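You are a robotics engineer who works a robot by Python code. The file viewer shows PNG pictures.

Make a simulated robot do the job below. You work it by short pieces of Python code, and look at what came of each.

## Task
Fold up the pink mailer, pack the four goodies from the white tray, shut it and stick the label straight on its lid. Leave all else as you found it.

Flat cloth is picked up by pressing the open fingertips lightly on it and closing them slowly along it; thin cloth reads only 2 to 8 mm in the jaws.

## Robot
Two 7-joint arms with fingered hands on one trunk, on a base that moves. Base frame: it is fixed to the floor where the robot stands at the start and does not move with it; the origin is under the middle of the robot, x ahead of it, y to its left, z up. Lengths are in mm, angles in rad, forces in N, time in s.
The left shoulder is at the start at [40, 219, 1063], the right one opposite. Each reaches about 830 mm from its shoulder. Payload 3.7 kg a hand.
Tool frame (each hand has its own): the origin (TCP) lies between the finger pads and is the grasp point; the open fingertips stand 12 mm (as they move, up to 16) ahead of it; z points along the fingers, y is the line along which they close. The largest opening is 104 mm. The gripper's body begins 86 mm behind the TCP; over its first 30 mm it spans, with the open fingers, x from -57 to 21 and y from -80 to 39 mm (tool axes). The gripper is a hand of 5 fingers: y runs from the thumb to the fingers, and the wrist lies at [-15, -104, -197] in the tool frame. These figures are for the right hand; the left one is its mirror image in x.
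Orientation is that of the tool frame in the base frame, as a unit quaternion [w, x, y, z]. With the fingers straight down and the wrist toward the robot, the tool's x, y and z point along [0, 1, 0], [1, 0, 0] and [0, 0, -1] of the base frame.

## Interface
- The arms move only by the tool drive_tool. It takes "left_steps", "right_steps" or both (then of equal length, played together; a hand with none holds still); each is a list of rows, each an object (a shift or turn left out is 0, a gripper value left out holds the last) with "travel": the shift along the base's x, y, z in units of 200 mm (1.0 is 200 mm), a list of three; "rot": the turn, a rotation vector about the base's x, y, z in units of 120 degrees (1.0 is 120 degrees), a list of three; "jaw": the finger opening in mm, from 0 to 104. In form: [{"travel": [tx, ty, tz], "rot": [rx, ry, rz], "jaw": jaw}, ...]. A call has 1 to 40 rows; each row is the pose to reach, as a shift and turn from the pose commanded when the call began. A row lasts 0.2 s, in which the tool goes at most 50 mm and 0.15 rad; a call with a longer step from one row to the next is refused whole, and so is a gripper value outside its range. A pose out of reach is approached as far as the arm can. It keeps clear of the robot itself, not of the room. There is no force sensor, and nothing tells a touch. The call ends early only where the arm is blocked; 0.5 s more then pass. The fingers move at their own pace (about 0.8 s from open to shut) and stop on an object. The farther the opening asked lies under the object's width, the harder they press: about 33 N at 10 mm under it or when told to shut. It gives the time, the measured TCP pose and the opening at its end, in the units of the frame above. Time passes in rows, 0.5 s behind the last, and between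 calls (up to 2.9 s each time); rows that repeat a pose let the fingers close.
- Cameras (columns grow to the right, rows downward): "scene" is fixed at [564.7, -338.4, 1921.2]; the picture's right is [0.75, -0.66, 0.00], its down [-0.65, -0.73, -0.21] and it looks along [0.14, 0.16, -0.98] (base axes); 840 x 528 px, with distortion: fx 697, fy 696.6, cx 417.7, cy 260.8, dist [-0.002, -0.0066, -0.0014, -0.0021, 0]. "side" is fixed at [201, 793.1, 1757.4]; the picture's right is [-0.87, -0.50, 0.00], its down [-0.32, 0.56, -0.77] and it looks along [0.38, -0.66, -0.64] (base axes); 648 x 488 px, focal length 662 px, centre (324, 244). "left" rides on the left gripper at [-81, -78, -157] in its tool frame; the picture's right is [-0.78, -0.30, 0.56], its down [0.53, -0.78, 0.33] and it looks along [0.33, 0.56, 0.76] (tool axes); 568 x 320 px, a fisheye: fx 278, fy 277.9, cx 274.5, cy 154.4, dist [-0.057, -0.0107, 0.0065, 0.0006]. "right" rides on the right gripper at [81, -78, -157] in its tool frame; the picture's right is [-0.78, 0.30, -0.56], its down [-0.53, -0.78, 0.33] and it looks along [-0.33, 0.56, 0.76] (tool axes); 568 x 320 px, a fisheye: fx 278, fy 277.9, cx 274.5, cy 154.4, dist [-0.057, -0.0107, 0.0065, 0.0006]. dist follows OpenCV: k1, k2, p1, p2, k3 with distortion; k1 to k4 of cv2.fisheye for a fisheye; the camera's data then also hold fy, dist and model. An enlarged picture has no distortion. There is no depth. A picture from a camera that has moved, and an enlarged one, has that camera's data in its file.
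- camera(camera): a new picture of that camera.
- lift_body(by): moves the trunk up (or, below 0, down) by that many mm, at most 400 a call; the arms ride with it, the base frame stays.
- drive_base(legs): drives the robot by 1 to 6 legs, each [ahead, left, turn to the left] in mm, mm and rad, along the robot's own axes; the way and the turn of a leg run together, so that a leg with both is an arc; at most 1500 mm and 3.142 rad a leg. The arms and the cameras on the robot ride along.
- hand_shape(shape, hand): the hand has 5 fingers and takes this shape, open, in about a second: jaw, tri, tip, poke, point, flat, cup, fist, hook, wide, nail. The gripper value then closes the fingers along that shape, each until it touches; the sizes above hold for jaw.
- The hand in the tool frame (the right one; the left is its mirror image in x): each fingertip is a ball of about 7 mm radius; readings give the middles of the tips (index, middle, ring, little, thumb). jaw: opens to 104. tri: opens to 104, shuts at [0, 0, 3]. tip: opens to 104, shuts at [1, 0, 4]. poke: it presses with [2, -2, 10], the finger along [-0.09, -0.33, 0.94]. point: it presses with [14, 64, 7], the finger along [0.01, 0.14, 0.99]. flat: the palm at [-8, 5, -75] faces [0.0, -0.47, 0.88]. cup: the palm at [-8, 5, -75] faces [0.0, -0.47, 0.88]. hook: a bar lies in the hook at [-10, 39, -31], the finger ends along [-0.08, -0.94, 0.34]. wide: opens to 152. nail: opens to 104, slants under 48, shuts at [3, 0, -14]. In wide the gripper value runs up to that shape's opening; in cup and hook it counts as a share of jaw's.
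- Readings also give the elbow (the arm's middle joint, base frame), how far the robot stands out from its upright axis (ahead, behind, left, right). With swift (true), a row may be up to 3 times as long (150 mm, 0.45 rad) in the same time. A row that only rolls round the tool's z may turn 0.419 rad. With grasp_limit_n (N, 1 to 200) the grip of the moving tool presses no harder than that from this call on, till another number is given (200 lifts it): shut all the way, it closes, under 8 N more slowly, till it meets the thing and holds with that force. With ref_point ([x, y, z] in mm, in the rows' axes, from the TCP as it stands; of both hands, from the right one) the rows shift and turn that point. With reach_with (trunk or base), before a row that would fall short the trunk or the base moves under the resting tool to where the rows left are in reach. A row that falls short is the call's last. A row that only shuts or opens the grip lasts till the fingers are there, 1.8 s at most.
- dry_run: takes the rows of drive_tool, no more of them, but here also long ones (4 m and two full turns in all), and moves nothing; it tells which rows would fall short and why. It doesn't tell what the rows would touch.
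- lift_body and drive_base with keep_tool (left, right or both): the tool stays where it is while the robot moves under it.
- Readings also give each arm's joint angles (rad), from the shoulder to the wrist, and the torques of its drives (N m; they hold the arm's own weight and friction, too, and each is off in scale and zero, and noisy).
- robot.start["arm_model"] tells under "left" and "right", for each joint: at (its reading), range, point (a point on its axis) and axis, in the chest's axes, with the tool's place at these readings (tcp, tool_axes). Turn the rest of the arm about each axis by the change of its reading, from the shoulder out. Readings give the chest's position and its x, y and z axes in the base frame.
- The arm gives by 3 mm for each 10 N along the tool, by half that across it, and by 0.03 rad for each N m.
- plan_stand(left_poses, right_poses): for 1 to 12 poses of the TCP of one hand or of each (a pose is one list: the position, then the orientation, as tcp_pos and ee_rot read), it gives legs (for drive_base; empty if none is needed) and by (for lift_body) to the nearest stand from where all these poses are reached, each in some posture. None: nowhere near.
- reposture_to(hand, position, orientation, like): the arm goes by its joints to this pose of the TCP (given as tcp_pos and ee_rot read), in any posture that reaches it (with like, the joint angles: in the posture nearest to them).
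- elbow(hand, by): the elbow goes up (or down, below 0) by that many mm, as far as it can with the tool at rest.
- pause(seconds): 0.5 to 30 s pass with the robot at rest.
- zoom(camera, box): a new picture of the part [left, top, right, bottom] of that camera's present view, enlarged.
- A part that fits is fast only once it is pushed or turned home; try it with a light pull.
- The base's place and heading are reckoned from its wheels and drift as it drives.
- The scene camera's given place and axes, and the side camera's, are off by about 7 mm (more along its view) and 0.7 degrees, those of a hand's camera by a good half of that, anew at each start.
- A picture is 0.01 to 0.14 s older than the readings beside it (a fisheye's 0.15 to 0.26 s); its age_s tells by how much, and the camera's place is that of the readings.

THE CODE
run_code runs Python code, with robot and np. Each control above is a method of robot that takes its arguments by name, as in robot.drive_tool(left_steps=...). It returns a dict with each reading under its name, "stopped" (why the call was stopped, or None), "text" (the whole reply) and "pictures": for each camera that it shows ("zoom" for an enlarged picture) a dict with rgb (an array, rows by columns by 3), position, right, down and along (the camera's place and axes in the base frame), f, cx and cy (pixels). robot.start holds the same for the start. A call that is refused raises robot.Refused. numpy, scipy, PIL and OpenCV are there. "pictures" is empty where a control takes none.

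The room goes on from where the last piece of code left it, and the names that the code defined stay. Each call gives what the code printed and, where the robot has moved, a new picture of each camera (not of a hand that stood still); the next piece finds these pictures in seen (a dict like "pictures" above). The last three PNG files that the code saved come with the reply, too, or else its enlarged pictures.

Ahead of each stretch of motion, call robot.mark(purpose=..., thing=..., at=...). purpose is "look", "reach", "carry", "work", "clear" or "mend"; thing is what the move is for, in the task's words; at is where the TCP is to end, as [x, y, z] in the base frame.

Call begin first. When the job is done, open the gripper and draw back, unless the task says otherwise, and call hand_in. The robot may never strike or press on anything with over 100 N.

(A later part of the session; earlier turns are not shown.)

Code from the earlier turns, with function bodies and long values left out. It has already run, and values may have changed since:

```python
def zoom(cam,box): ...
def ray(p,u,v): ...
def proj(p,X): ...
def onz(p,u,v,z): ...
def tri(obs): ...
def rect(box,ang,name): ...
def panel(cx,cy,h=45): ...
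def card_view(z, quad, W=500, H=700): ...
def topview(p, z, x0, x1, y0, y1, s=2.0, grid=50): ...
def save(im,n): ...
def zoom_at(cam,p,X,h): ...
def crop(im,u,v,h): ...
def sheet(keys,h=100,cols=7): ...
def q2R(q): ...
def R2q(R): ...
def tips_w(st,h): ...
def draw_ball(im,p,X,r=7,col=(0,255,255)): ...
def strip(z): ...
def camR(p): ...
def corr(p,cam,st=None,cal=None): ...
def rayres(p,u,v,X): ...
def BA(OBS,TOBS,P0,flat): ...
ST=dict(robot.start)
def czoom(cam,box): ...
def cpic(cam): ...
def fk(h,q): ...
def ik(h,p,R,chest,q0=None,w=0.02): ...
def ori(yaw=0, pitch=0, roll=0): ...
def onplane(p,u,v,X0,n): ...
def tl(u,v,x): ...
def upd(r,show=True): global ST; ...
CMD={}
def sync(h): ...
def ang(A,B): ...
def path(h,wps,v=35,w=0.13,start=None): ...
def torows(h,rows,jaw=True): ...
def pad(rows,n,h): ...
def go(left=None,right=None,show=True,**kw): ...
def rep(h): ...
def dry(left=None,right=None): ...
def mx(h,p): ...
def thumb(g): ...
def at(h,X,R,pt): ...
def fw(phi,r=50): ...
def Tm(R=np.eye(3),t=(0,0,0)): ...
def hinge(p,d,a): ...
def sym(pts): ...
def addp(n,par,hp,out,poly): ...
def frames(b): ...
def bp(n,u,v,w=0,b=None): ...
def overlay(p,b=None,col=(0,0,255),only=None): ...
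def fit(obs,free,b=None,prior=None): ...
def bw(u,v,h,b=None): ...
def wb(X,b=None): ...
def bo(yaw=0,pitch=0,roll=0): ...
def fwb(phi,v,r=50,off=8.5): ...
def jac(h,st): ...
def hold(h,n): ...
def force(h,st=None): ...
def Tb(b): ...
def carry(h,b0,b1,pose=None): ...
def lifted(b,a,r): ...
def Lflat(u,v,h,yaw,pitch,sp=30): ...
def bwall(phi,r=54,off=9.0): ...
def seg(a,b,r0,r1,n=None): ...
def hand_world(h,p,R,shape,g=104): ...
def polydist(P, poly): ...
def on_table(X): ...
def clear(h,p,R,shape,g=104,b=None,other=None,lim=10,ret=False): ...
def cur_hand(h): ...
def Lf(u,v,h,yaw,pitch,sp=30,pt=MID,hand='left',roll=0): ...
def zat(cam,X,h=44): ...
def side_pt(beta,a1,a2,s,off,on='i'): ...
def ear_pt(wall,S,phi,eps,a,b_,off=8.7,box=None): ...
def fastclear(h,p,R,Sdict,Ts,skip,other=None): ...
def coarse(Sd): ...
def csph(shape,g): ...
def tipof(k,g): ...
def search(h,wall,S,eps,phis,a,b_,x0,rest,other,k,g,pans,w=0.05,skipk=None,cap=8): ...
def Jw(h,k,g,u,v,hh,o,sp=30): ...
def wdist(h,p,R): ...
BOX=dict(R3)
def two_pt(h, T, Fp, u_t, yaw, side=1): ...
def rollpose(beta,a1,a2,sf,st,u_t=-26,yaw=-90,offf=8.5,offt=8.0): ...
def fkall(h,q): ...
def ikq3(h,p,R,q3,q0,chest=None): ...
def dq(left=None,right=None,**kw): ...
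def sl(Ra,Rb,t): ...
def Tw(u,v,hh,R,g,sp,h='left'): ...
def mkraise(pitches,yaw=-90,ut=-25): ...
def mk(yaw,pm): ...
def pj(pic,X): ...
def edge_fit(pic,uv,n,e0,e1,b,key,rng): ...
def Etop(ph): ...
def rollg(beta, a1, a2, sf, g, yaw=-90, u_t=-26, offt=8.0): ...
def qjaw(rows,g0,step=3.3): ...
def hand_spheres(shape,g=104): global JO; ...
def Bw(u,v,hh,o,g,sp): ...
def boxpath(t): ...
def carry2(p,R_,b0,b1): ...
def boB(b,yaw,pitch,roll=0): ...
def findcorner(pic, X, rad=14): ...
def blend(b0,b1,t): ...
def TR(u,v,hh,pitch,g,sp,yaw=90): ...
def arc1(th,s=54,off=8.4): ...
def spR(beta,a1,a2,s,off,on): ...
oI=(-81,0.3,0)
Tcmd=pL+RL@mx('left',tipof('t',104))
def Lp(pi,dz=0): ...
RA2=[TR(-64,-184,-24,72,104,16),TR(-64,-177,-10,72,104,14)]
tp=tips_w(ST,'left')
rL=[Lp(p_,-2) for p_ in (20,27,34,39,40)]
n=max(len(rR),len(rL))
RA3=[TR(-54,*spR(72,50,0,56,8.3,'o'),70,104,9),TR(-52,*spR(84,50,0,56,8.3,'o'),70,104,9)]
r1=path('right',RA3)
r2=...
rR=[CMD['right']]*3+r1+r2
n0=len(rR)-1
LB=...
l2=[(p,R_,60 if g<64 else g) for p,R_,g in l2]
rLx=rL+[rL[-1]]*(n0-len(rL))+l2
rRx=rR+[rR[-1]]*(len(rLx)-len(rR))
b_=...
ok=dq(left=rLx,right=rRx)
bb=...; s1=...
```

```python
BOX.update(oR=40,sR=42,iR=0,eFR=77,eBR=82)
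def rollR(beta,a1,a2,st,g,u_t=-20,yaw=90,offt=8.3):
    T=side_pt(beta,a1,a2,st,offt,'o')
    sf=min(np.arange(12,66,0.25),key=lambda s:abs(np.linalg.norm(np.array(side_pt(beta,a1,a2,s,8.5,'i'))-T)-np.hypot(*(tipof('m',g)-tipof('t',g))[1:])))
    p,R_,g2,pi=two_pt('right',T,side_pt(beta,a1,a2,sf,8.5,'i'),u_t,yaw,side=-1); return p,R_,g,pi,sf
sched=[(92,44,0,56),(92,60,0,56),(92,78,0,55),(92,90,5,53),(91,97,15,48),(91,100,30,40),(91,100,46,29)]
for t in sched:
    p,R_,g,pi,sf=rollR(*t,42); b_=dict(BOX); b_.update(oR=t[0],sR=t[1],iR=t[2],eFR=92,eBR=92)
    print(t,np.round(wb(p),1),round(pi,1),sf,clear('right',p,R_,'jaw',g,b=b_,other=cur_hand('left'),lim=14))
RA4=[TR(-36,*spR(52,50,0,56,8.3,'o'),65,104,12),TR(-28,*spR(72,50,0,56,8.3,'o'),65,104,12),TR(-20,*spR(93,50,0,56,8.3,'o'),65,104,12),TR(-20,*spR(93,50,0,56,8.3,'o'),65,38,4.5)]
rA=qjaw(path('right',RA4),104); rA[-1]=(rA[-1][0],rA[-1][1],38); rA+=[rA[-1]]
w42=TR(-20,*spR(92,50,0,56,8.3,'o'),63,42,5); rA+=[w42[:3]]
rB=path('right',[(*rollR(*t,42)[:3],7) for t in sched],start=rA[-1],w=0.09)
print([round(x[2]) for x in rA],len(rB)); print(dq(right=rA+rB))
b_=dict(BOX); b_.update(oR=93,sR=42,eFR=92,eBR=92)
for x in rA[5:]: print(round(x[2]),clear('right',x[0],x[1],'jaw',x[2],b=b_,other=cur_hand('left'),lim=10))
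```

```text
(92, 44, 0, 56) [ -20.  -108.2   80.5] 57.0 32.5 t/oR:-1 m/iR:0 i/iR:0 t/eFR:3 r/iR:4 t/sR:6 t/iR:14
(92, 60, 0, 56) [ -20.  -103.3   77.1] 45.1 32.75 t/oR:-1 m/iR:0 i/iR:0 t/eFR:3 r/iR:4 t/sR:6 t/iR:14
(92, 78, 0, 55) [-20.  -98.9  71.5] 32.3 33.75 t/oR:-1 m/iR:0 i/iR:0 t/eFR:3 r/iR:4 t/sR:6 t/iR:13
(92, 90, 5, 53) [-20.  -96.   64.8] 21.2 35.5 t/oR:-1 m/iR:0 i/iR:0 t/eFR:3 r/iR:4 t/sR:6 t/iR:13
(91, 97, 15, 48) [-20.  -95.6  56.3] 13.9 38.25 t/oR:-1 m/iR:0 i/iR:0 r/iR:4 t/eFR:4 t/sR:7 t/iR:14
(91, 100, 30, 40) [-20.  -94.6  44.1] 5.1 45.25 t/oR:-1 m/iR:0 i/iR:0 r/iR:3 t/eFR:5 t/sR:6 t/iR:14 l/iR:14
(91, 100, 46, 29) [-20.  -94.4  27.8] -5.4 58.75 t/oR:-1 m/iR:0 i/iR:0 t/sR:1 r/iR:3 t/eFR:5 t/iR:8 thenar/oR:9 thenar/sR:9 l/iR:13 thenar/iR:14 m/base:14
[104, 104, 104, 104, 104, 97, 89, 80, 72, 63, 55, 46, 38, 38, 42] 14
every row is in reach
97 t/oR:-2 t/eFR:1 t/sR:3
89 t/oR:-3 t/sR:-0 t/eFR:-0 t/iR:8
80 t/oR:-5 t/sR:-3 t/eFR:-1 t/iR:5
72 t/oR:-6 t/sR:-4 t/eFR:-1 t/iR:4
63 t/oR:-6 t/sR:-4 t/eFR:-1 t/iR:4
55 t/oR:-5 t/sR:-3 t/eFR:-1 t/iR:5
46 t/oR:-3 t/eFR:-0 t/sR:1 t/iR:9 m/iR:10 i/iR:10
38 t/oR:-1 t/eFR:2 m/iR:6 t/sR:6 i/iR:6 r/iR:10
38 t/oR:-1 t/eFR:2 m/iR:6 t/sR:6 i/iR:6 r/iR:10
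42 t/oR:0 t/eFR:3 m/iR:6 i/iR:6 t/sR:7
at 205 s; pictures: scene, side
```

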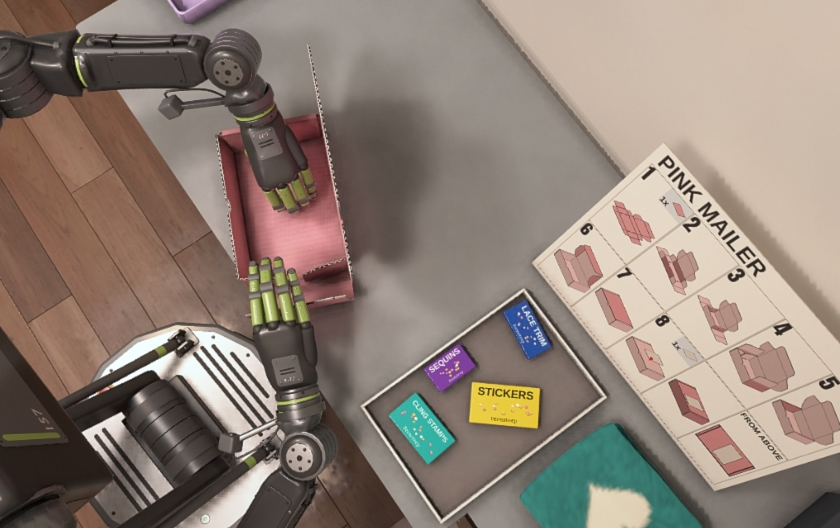

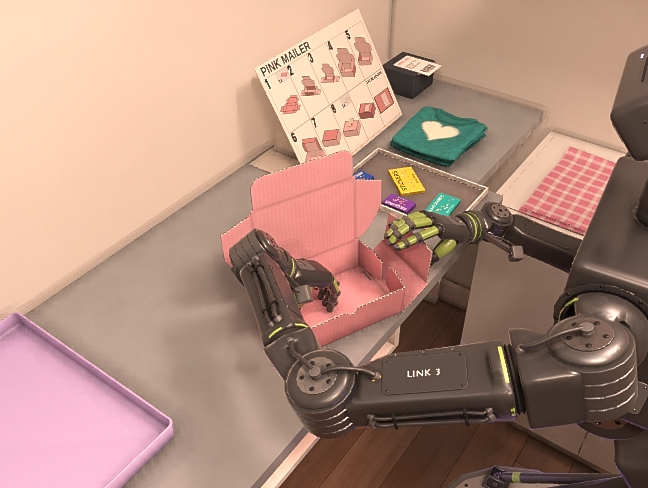

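```python
rA=path('right',RA4[:3])
for g in (96,87,78,69,60,52,45,38,38): rA.append(TR(-20,*spR(93,50,0,56,8.3,'o'),65,g,5)[:3])
rA+=[w42[:3]]
rB=path('right',[(*rollR(*t,42)[:3],7) for t in sched[:3]],start=rA[-1],w=0.1)
print(dq(right=rA+rB))
robot.mark(purpose='work',thing='pink mailer right inner wall',at=[float(x) for x in rB[-1][0]])
r=go(right=rA+rB); rep('left')
print([ (k,np.round(wb(v),1).tolist()) for k,v in zip('imrlt',tips_w(ST,'right'))]); print(ST['right_fingertips'])
b_=dict(BOX); b_.update(oR=92,sR=78,eFR=92,eBR=92)
s1=czoom('scene',[220,190,390,330]); save(overlay(s1,b_),'s.png')
bb=czoom('side',[330,200,470,320]); save(overlay(bb,b_),'b.png')
lc=czoom('left',[130,0,350,120]); save(lc['rgb'],'l.png')
```

```text
every row is in reach
right at [560.8, -44.6, 935.8] err [-0.9 -2.5  2. ] rot err [ 0.1 -0.1 -0.4] gap 36.2 q [0.326, 0.579, -0.424, 2.182, 1.107, -0.946, -0.291] tau [8.52, 1.28, 4.13, 3.58, 0.19, 1.0, 0.03] t 209.9
left at [640.8, 72.2, 873.0] err [ 0.2 -2.8 12.7] rot err [-0.5 -0.3  0.3] gap 56.8 q [1.258, 0.478, -1.306, 1.237, 1.894, -1.361, -1.272] tau [7.04, -0.35, -0.9, 0.19, -1.92, -0.24, -0.12] t 209.9
[('i', [-25.0, -81.2, 82.7]), ('m', [-8.5, -79.6, 83.7]), ('r', [6.8, -86.6, 83.2]), ('l', [22.0, -90.2, 95.1]), ('t', [-20.6, -121.8, 57.4])]
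[[5.6, 22.0, 3.0], [-10.9, 24.0, 3.1], [-26.2, 17.9, -0.1], [-41.5, 21.3, -12.0], [0.9, -25.8, 2.7]]
at 210 s; pictures: scene, right, side, s.png, b.png, l.png
```

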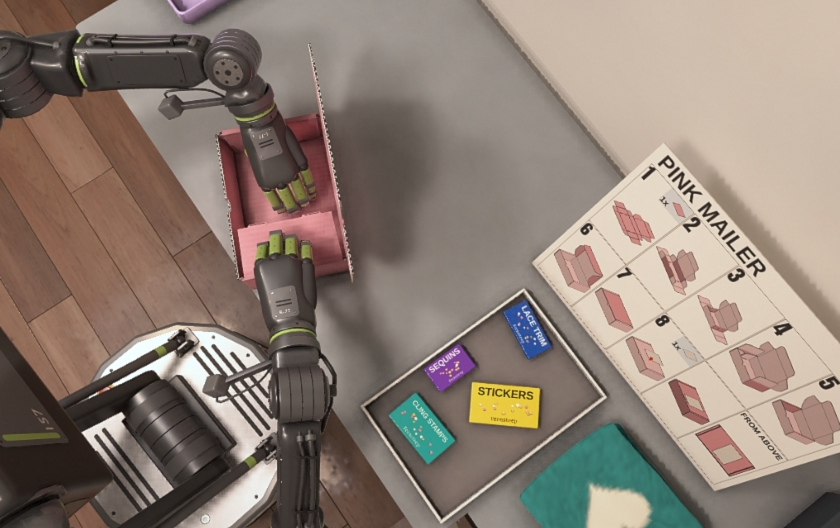

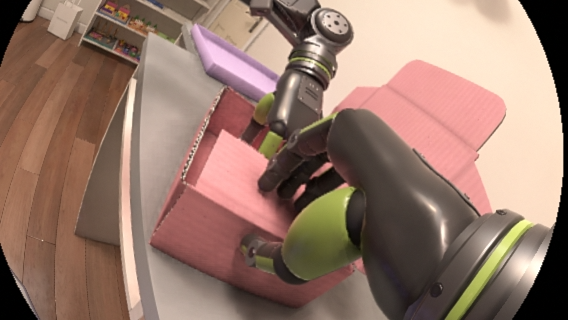

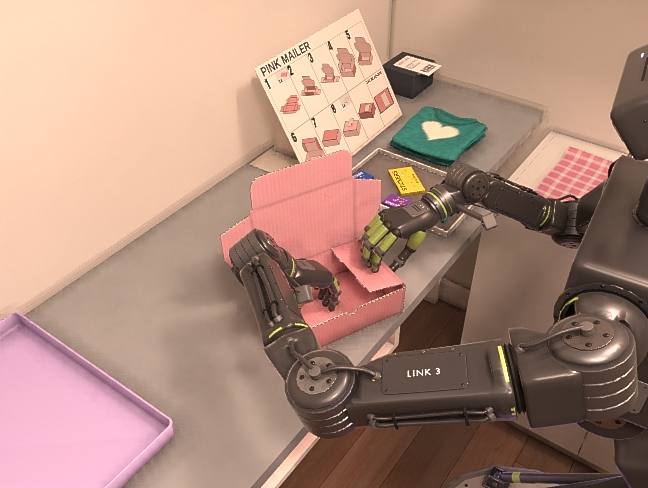

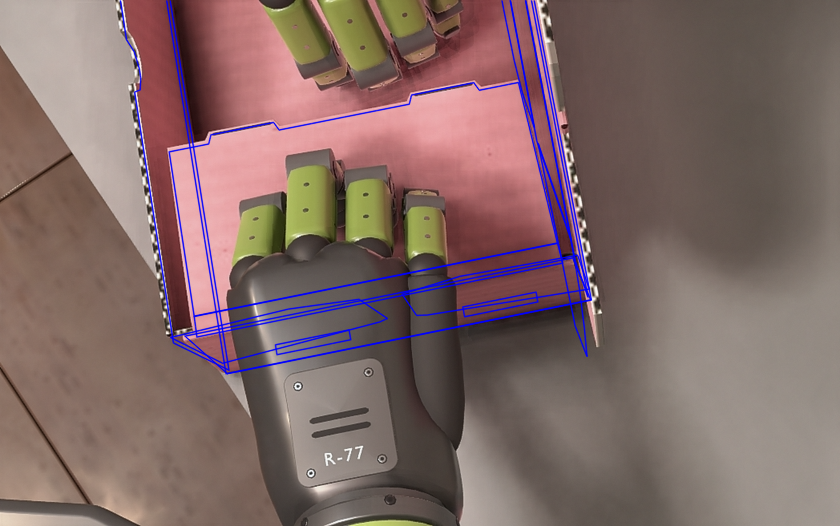

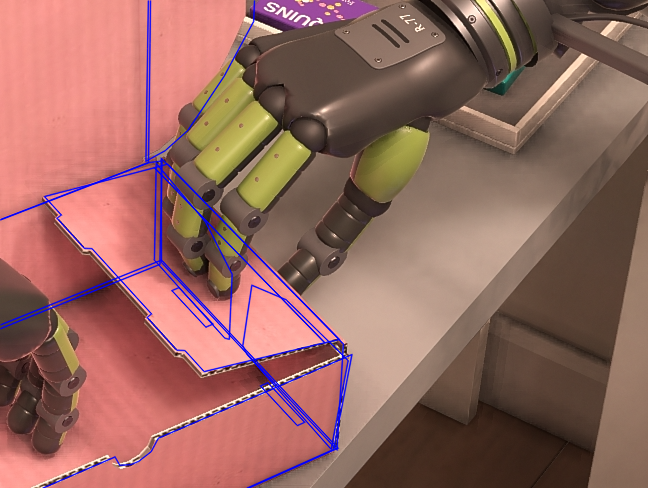

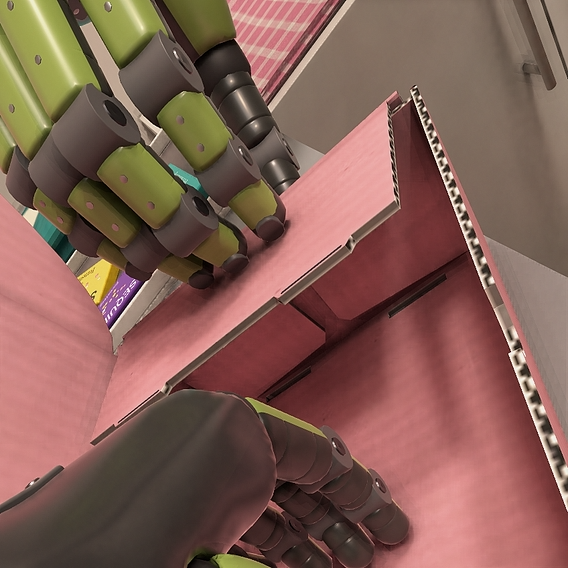

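```python
sched2=[(92,80,0,55),(92,90,5,53),(91,97,15,48),(91,100,28,41),(91,100,42,31)]
for t in sched2:
    p,R_,g,pi,sf=rollR(*t,45); print(t,np.round(wb(p),1),round(pi,1),sf)
W_=[(*rollR(*t,45)[:2],47,6) for t in sched2]
rB=[W_[0][:3]]+path('right',W_[1:],start=W_[0][:3],w=0.1); print(len(rB),dq(right=rB))
robot.mark(purpose='work',thing='pink mailer right inner wall',at=[float(x) for x in rB[-1][0]])
r=go(right=rB); rep('left')
print([ (k,np.round(wb(v),1).tolist()) for k,v in zip('imrlt',tips_w(ST,'right'))]); print(ST['right_fingertips'])
b_=dict(BOX); b_.update(oR=91,sR=100,iR=42,eFR=92,eBR=92)
bb=czoom('side',[330,200,470,320]); save(overlay(bb,b_),'b.png')
lc=czoom('left',[130,0,350,120]); save(lc['rgb'],'l.png')
```

```text
(92, 80, 0, 55) [-20.  -96.8  71.1] 29.5 37.25
(92, 90, 5, 53) [-20.  -94.3  64.6] 19.8 38.75
(91, 97, 15, 48) [-20.  -93.9  55.7] 11.9 41.75
(91, 100, 28, 41) [-20.  -93.1  44.4] 3.6 48.0
(91, 100, 42, 31) [-20.  -92.9  30.1] -4.5 59.0
9 every row is in reach
right at [564.9, -37.1, 892.6] err [ 0.2 -0.2  0.2] rot err [ 0.2 -0.2 -0.3] gap 46.8 q [0.761, 0.41, -0.757, 1.97, 0.939, -1.567, 0.007] tau [12.04, -0.36, 4.84, 3.27, -0.07, 0.37, 0.1] t 212.2
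left at [641.0, 72.5, 873.0] err [ 0.4 -2.5 12.7] rot err [-0.4 -0.2  0.3] gap 56.8 q [1.26, 0.478, -1.306, 1.239, 1.894, -1.361, -1.271] tau [6.76, 0.56, -0.79, -0.37, -2.08, -0.13, -0.17] t 212.2
[('i', [-25.8, -62.1, 24.2]), ('m', [-9.1, -62.9, 24.2]), ('r', [6.7, -61.8, 28.4]), ('l', [22.2, -60.0, 38.9]), ('t', [-19.2, -125.4, 28.9])]
[[6.2, 31.2, 3.8], [-10.5, 30.5, 3.9], [-26.3, 31.3, -0.4], [-41.8, 32.4, -11.0], [-0.7, -32.3, 3.8]]
at 212 s; pictures: scene, right, side, b.png, l.png
```

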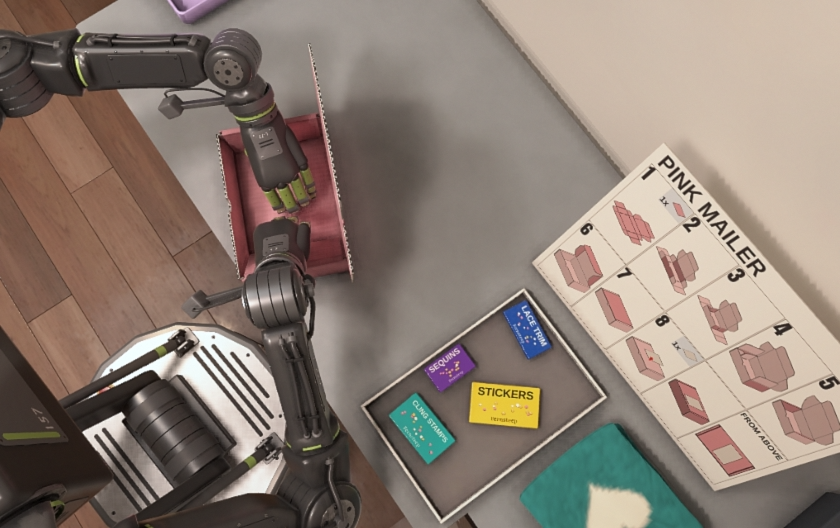

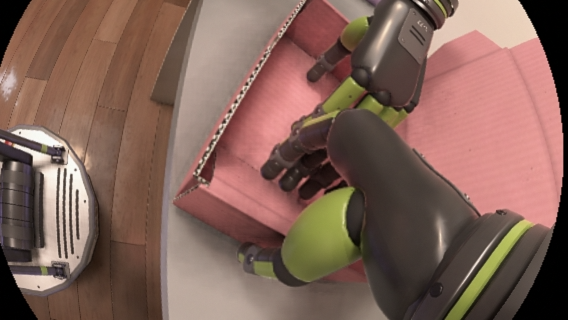

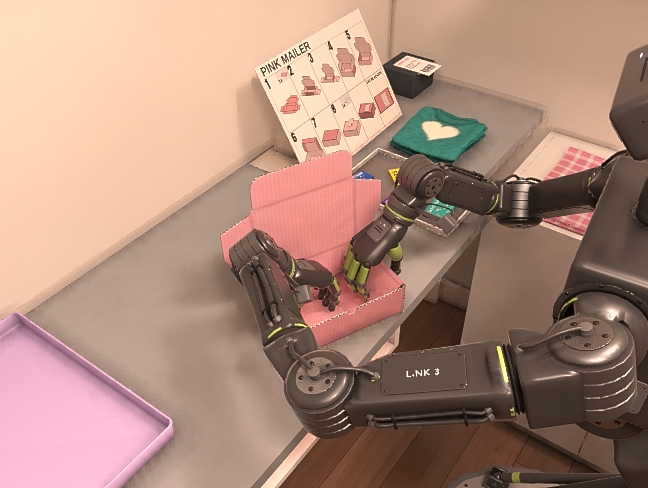

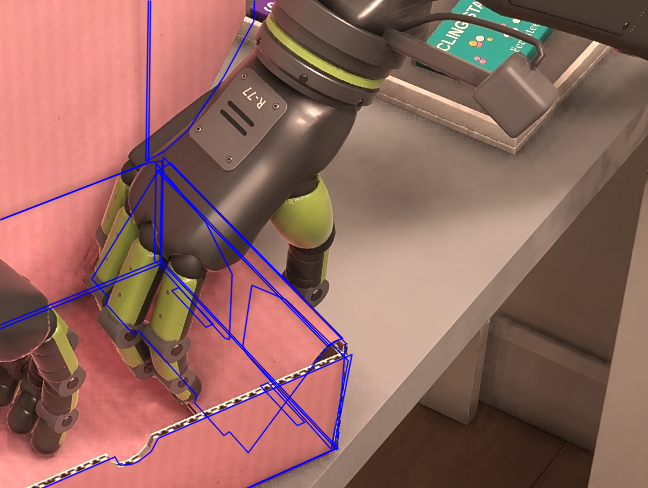

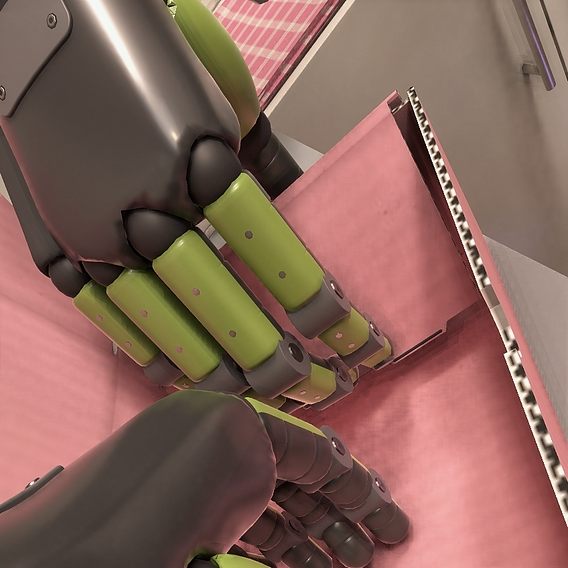

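```python
pc,Rc,_=CMD['right']; Rq=bo(90,0); P3=bw(-20,-111,26)
rows=[(pc+(P3-pc)*t,sl(Rc,Rq,t),g) for t,g in ((0.15,38),(0.4,26),(0.7,14),(0.92,0),(1,0),(1,0),(1,0))]
robot.mark(purpose='work',thing='pink mailer right inner wall tabs',at=[float(x) for x in P3])
r=go(right=rows); rep('left')
print([ (k,np.round(wb(v),1).tolist()) for k,v in zip('imrlt',tips_w(ST,'right'))]); print(ST['right_fingertips'])
b_=dict(BOX); b_.update(oR=90,sR=90,iR=90,eFR=90,eBR=90)
bb=czoom('side',[350,230,430,310]); save(overlay(bb,b_),'b.png')
lc=czoom('left',[190,0,350,110]); save(lc['rgb'],'l.png')
rc=czoom('right',[150,130,280,260]); save(rc['rgb'],'r.png')
```

```text
right at [556.4, -51.2, 889.0] err [0.7 1.4 0.7] rot err [ 0.3 -0.2 -0. ] gap 26.9 q [0.672, 0.49, -0.703, 2.053, 0.956, -1.477, -0.026] tau [11.37, 1.6, 5.04, 3.52, 0.19, -0.47, 0.04] t 214.1
left at [641.2, 72.7, 873.0] err [ 0.6 -2.3 12.7] rot err [-0.4 -0.2  0.3] gap 57.1 q [1.26, 0.478, -1.306, 1.239, 1.894, -1.363, -1.271] tau [6.83, 0.77, -0.95, -0.55, -2.33, -0.1, -0.16] t 214.1
[('i', [-26.2, -86.1, 22.6]), ('m', [-9.1, -86.0, 23.4]), ('r', [7.1, -87.2, 26.9]), ('l', [23.2, -90.9, 38.9]), ('t', [-21.5, -121.8, 25.2])]
[[6.1, 23.3, 4.2], [-11.0, 23.4, 3.5], [-27.2, 22.2, 0.0], [-43.3, 18.6, -12.1], [1.4, -12.4, 1.4]]
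at 214 s; pictures: scene, right, side, b.png, l.png, r.png
```

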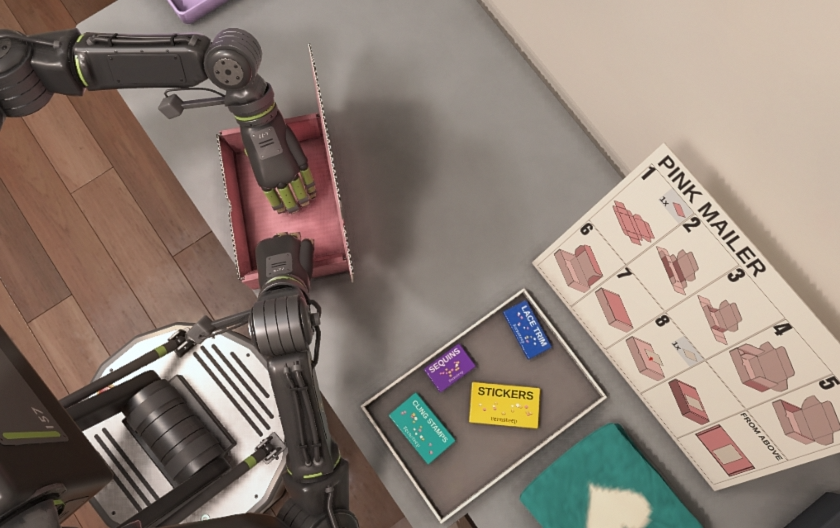

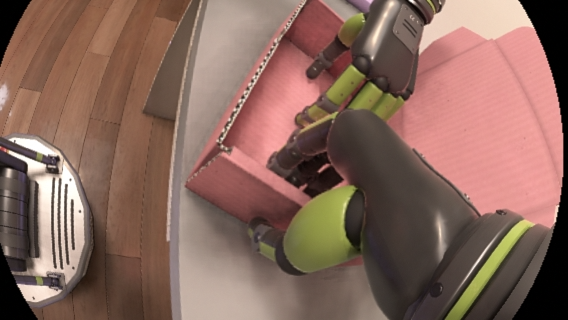

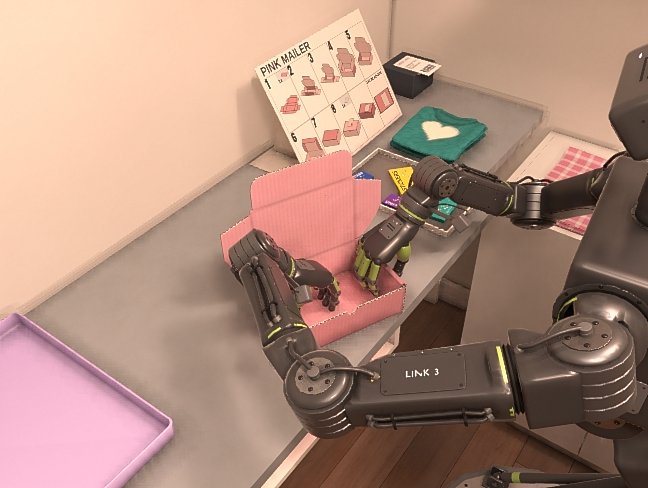

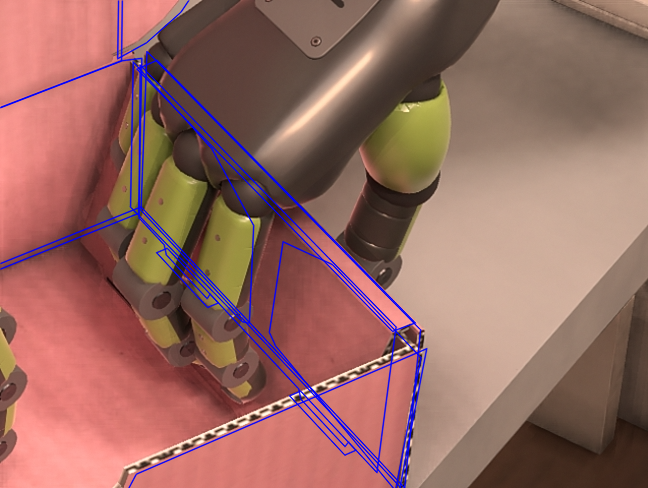

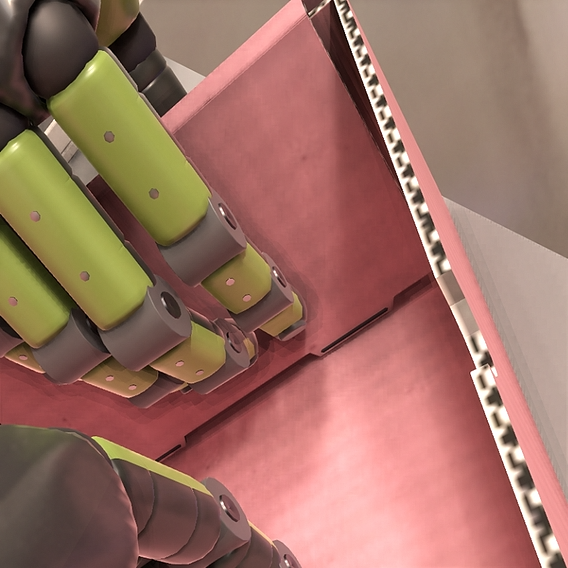

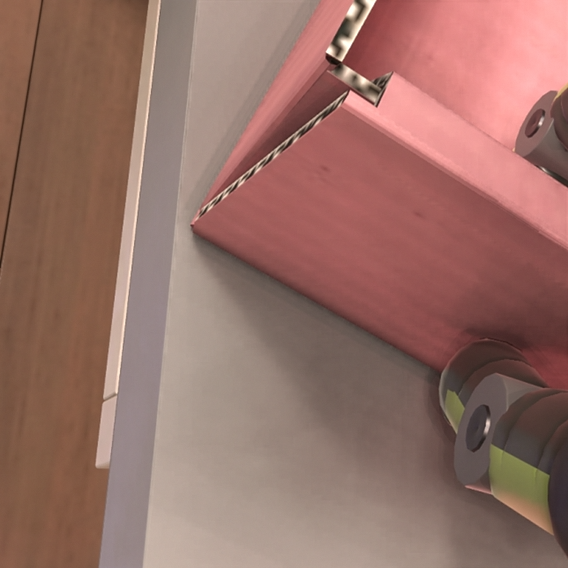

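```python
pc,Rc,_=CMD['right']; P4=bw(-20,-111,27.5)
r=go(right=[(P4,Rc,0)]*3)
print([ (k,np.round(wb(v),1).tolist()) for k,v in zip('imrlt',tips_w(ST,'right'))]); print(ST['right_fingertips'])
lc=czoom('left',[190,0,350,110]); save(lc['rgb'],'l.png')
```

```text
right at [556.6, -52.6, 888.2] err [ 0.9  0.  -1.6] rot err [ 0.1 -0.1  0.1] gap 22.5 q [0.672, 0.492, -0.703, 2.051, 0.96, -1.48, -0.03] tau [12.47, 1.54, 5.91, 3.72, -0.1, 0.31, 0.04] t 215.2
[('i', [-25.9, -91.0, 22.4]), ('m', [-7.5, -90.5, 21.6]), ('r', [7.0, -90.3, 26.1]), ('l', [22.4, -94.7, 38.3]), ('t', [-20.7, -120.1, 24.8])]
[[6.7, 19.5, 3.5], [-11.7, 20.0, 4.4], [-26.2, 20.2, -0.1], [-41.6, 15.8, -12.3], [1.5, -9.6, 1.1]]
at 215 s; pictures: scene, right, side, l.png
```

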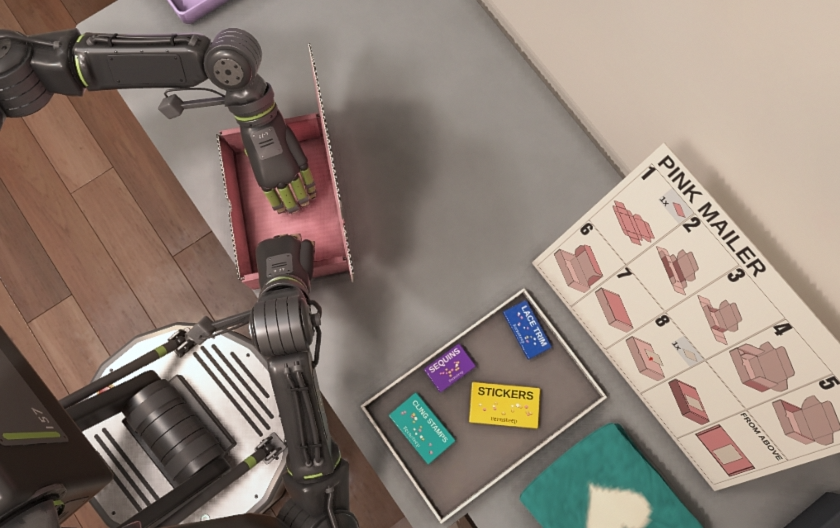

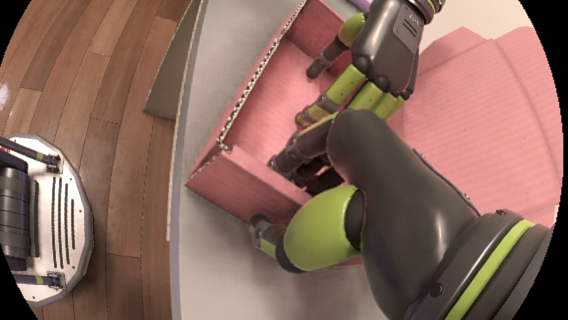

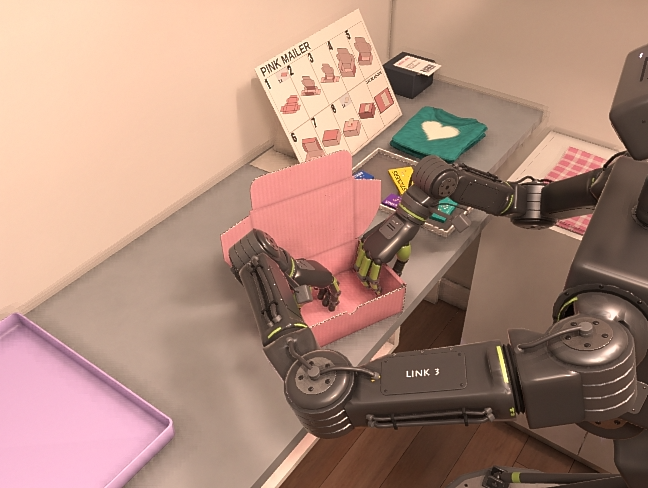

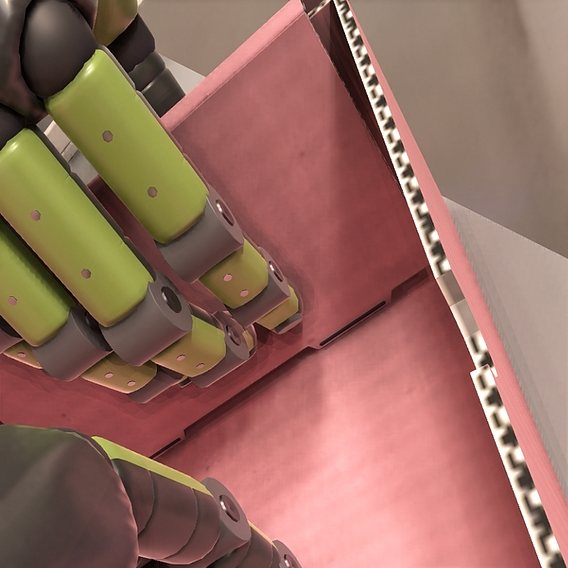

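```python
P5=bw(-20,-112,27)
r=go(right=[(P5,bo(90,3),0),(P5,bo(90,6),0),(P5,bo(90,7),0),(P5,bo(90,7),0)])
print([ (k,np.round(wb(v),1).tolist()) for k,v in zip('imrlt',tips_w(ST,'right'))]); print(ST['right_fingertips'])
lc=czoom('left',[190,0,350,110]); save(lc['rgb'],'l.png')
rc=czoom('right',[150,130,280,260]); save(rc['rgb'],'r.png')
```

```text
right at [555.6, -55.6, 889.5] err [ 0.4 -2.1  0.2] rot err [-0.2 -0.1  0. ] gap 9.1 q [0.579, 0.545, -0.644, 2.1, 0.967, -1.349, -0.079] tau [12.85, -1.19, 5.21, 4.53, 0.17, 1.5, 0.24] t 217.1
[('i', [-28.6, -102.8, 24.8]), ('m', [-7.1, -100.8, 25.5]), ('r', [8.3, -100.7, 28.7]), ('l', [23.4, -101.0, 40.5]), ('t', [-21.7, -119.6, 25.8])]
[[10.0, 10.4, 3.7], [-11.5, 12.5, 3.3], [-26.9, 13.0, 0.1], [-42.0, 14.1, -11.6], [3.1, -6.1, 0.7]]
at 217 s; pictures: scene, right, side, l.png, r.png
```

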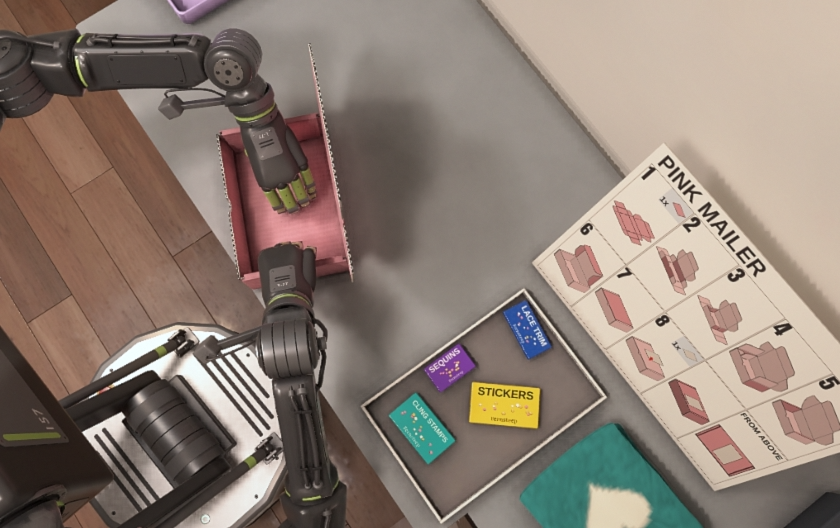

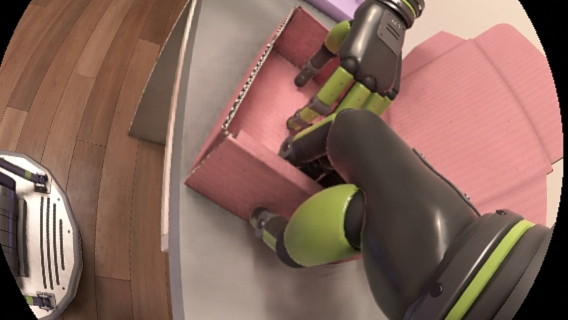

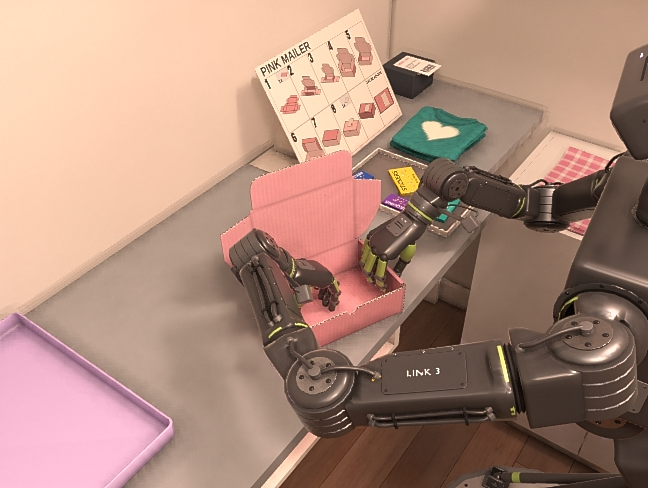

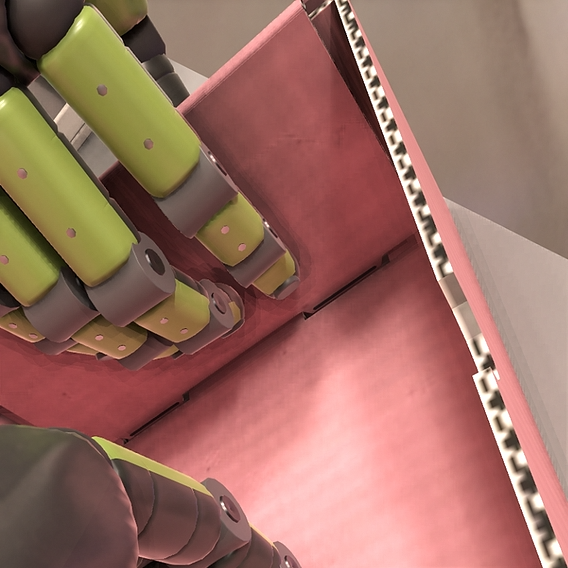

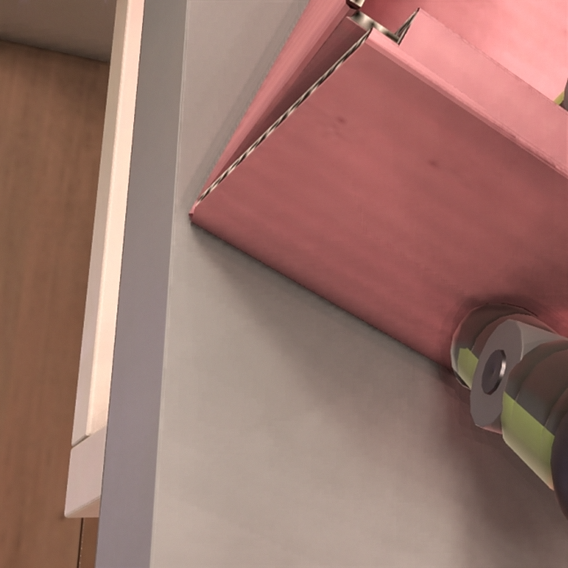

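```python
z0=czoom('left',[255,30,315,75]); save(z0['rgb'],'a.png')
r=go(right=[(bw(-20,-111.5,h_),bo(90,p_),0) for h_,p_ in ((24,3),(19,-1),(15,-3),(14,-3))])
print(ST['right_fingertips'])
z1=czoom('left',[255,30,315,75]); save(z1['rgb'],'b.png')
lc=czoom('left',[190,0,350,110]); save(lc['rgb'],'l.png')
```

```text
right at [556.8, -54.4, 887.1] err [ 1.4 -1.3 10.8] rot err [ 0.7 -1.  -0. ] gap 9.4 q [0.698, 0.48, -0.724, 2.032, 0.949, -1.511, -0.019] tau [5.29, 0.34, -0.4, -0.62, -0.11, -0.37, 0.03] t 218.0
[[11.6, 10.0, 3.5], [-10.9, 10.9, 2.8], [-27.2, 11.4, -1.4], [-41.6, 12.0, -13.7], [1.7, -7.7, 0.9]]
at 218 s; pictures: scene, right, side, a.png, b.png, l.png
```

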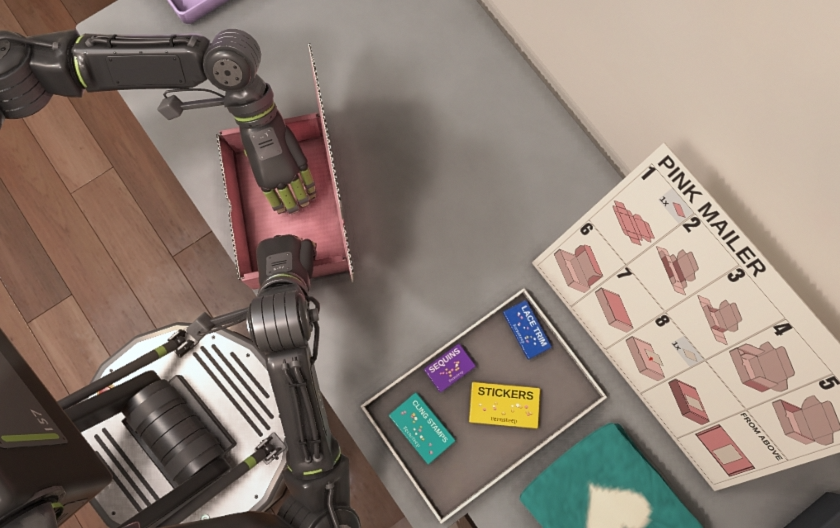

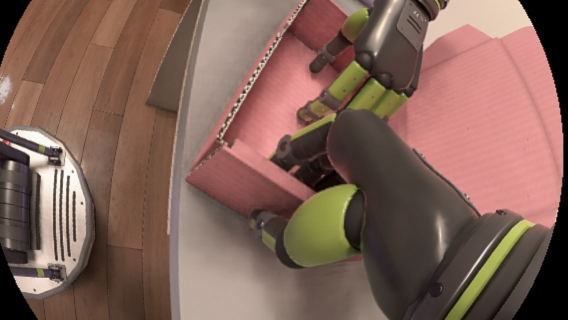

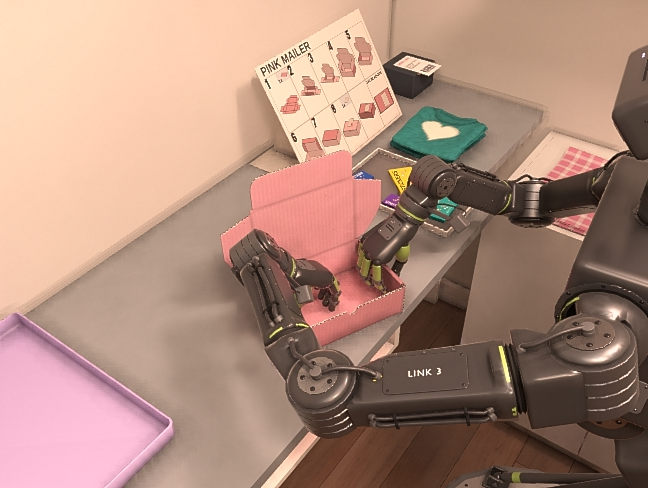

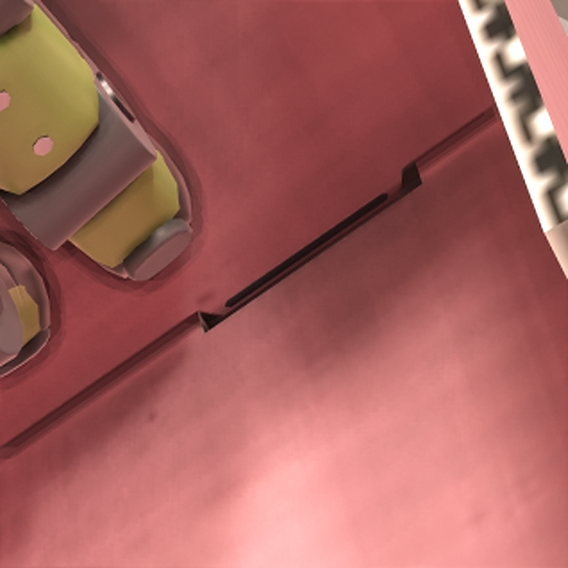

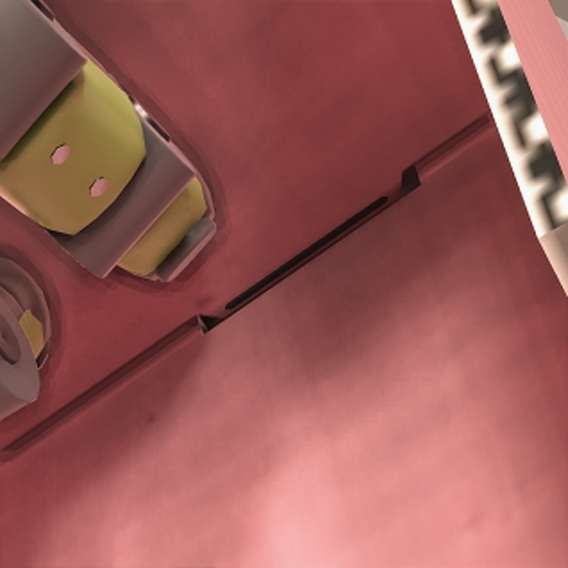

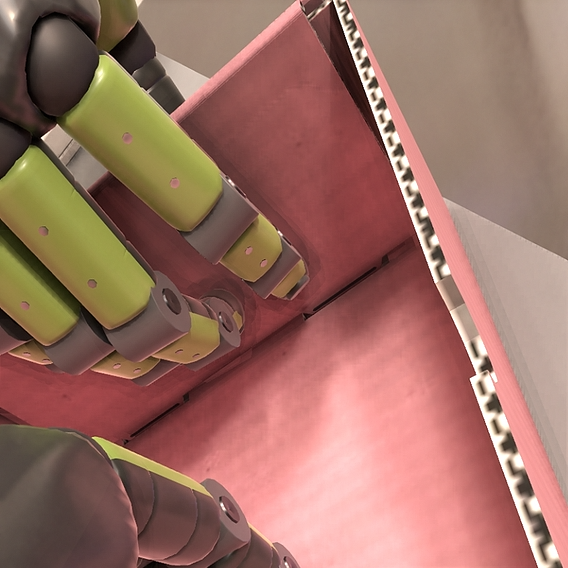

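```python
BOX.update(oR=90,sR=90,iR=90,eFR=90,eBR=90)
z1=zat('right',bw(-40,107,3),h=26); save(z1['rgb'],'a.png')
z2=zat('scene',bw(40,107,3),h=22); save(z2['rgb'],'b.png')
z3=zat('scene',bw(-40,107,3),h=22); save(z3['rgb'],'c.png')
```

```text
at 218 s; pictures: a.png, b.png, c.png
```

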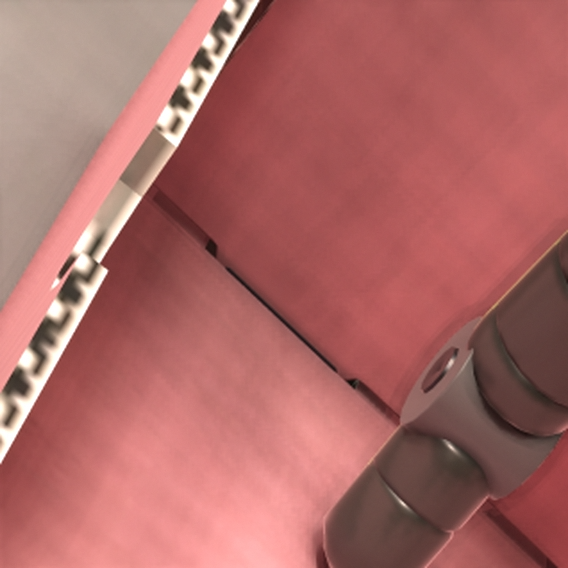

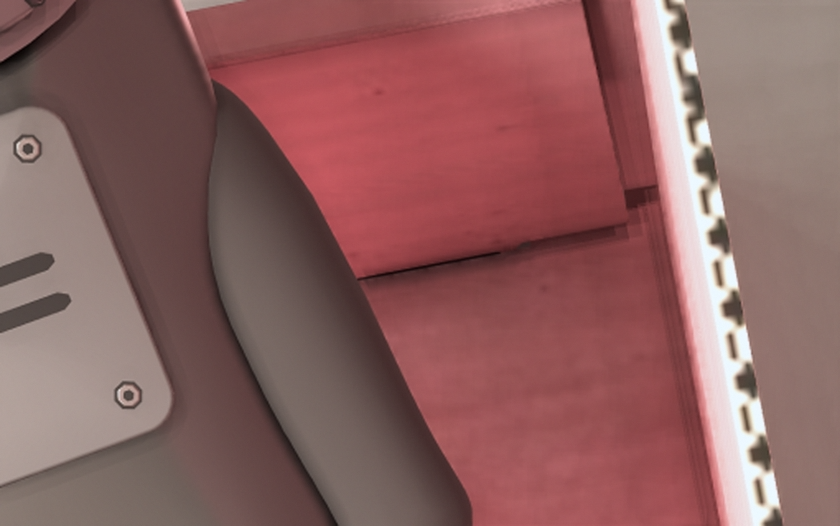

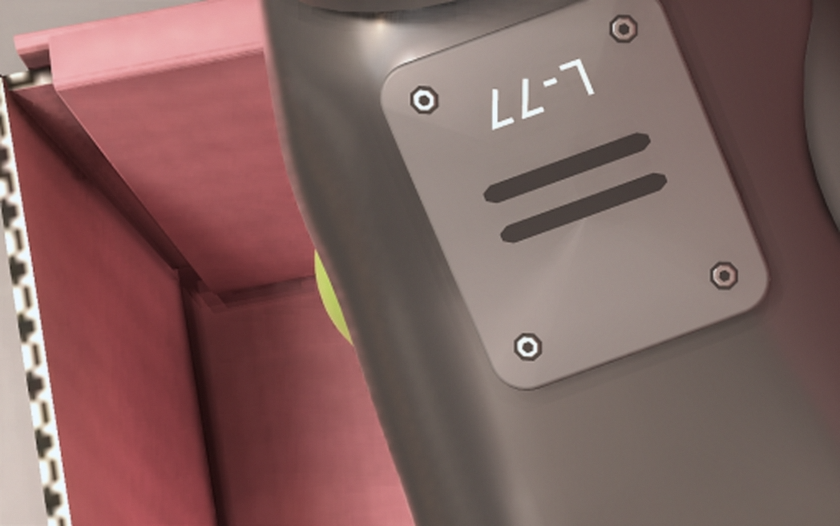

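```python
r=go(right=[(bw(-20,-111.5,h_),bo(90,p_),0) for h_,p_ in ((9,-6),(4,-8),(1,-9),(1,-9))])
print(ST['right_fingertips']); force('right')
z1=czoom('left',[255,30,315,75]); save(z1['rgb'],'b.png')
rc=czoom('right',[180,120,260,190]); save(rc['rgb'],'r.png')
```

```text
right at [557.2, -51.8, 879.0] err [ 1.8  1.3 15.7] rot err [ 1.1 -1.2 -0.1] gap 9.2 q [0.749, 0.436, -0.778, 1.97, 0.935, -1.587, -0.003] tau [1.79, 1.78, -2.99, -2.82, -0.47, -1.11, -0.09] t 218.9
[[10.7, 9.2, 2.8], [-10.6, 9.5, 1.0], [-27.3, 10.7, -1.2], [-43.1, 8.2, -11.9], [0.3, -9.0, 1.3]]
right wrist residual [-0.35, -1.54, -0.18] min-norm F [-1.7 -6.4 -2.5]
at 219 s; pictures: scene, right, side, b.png, r.png
```

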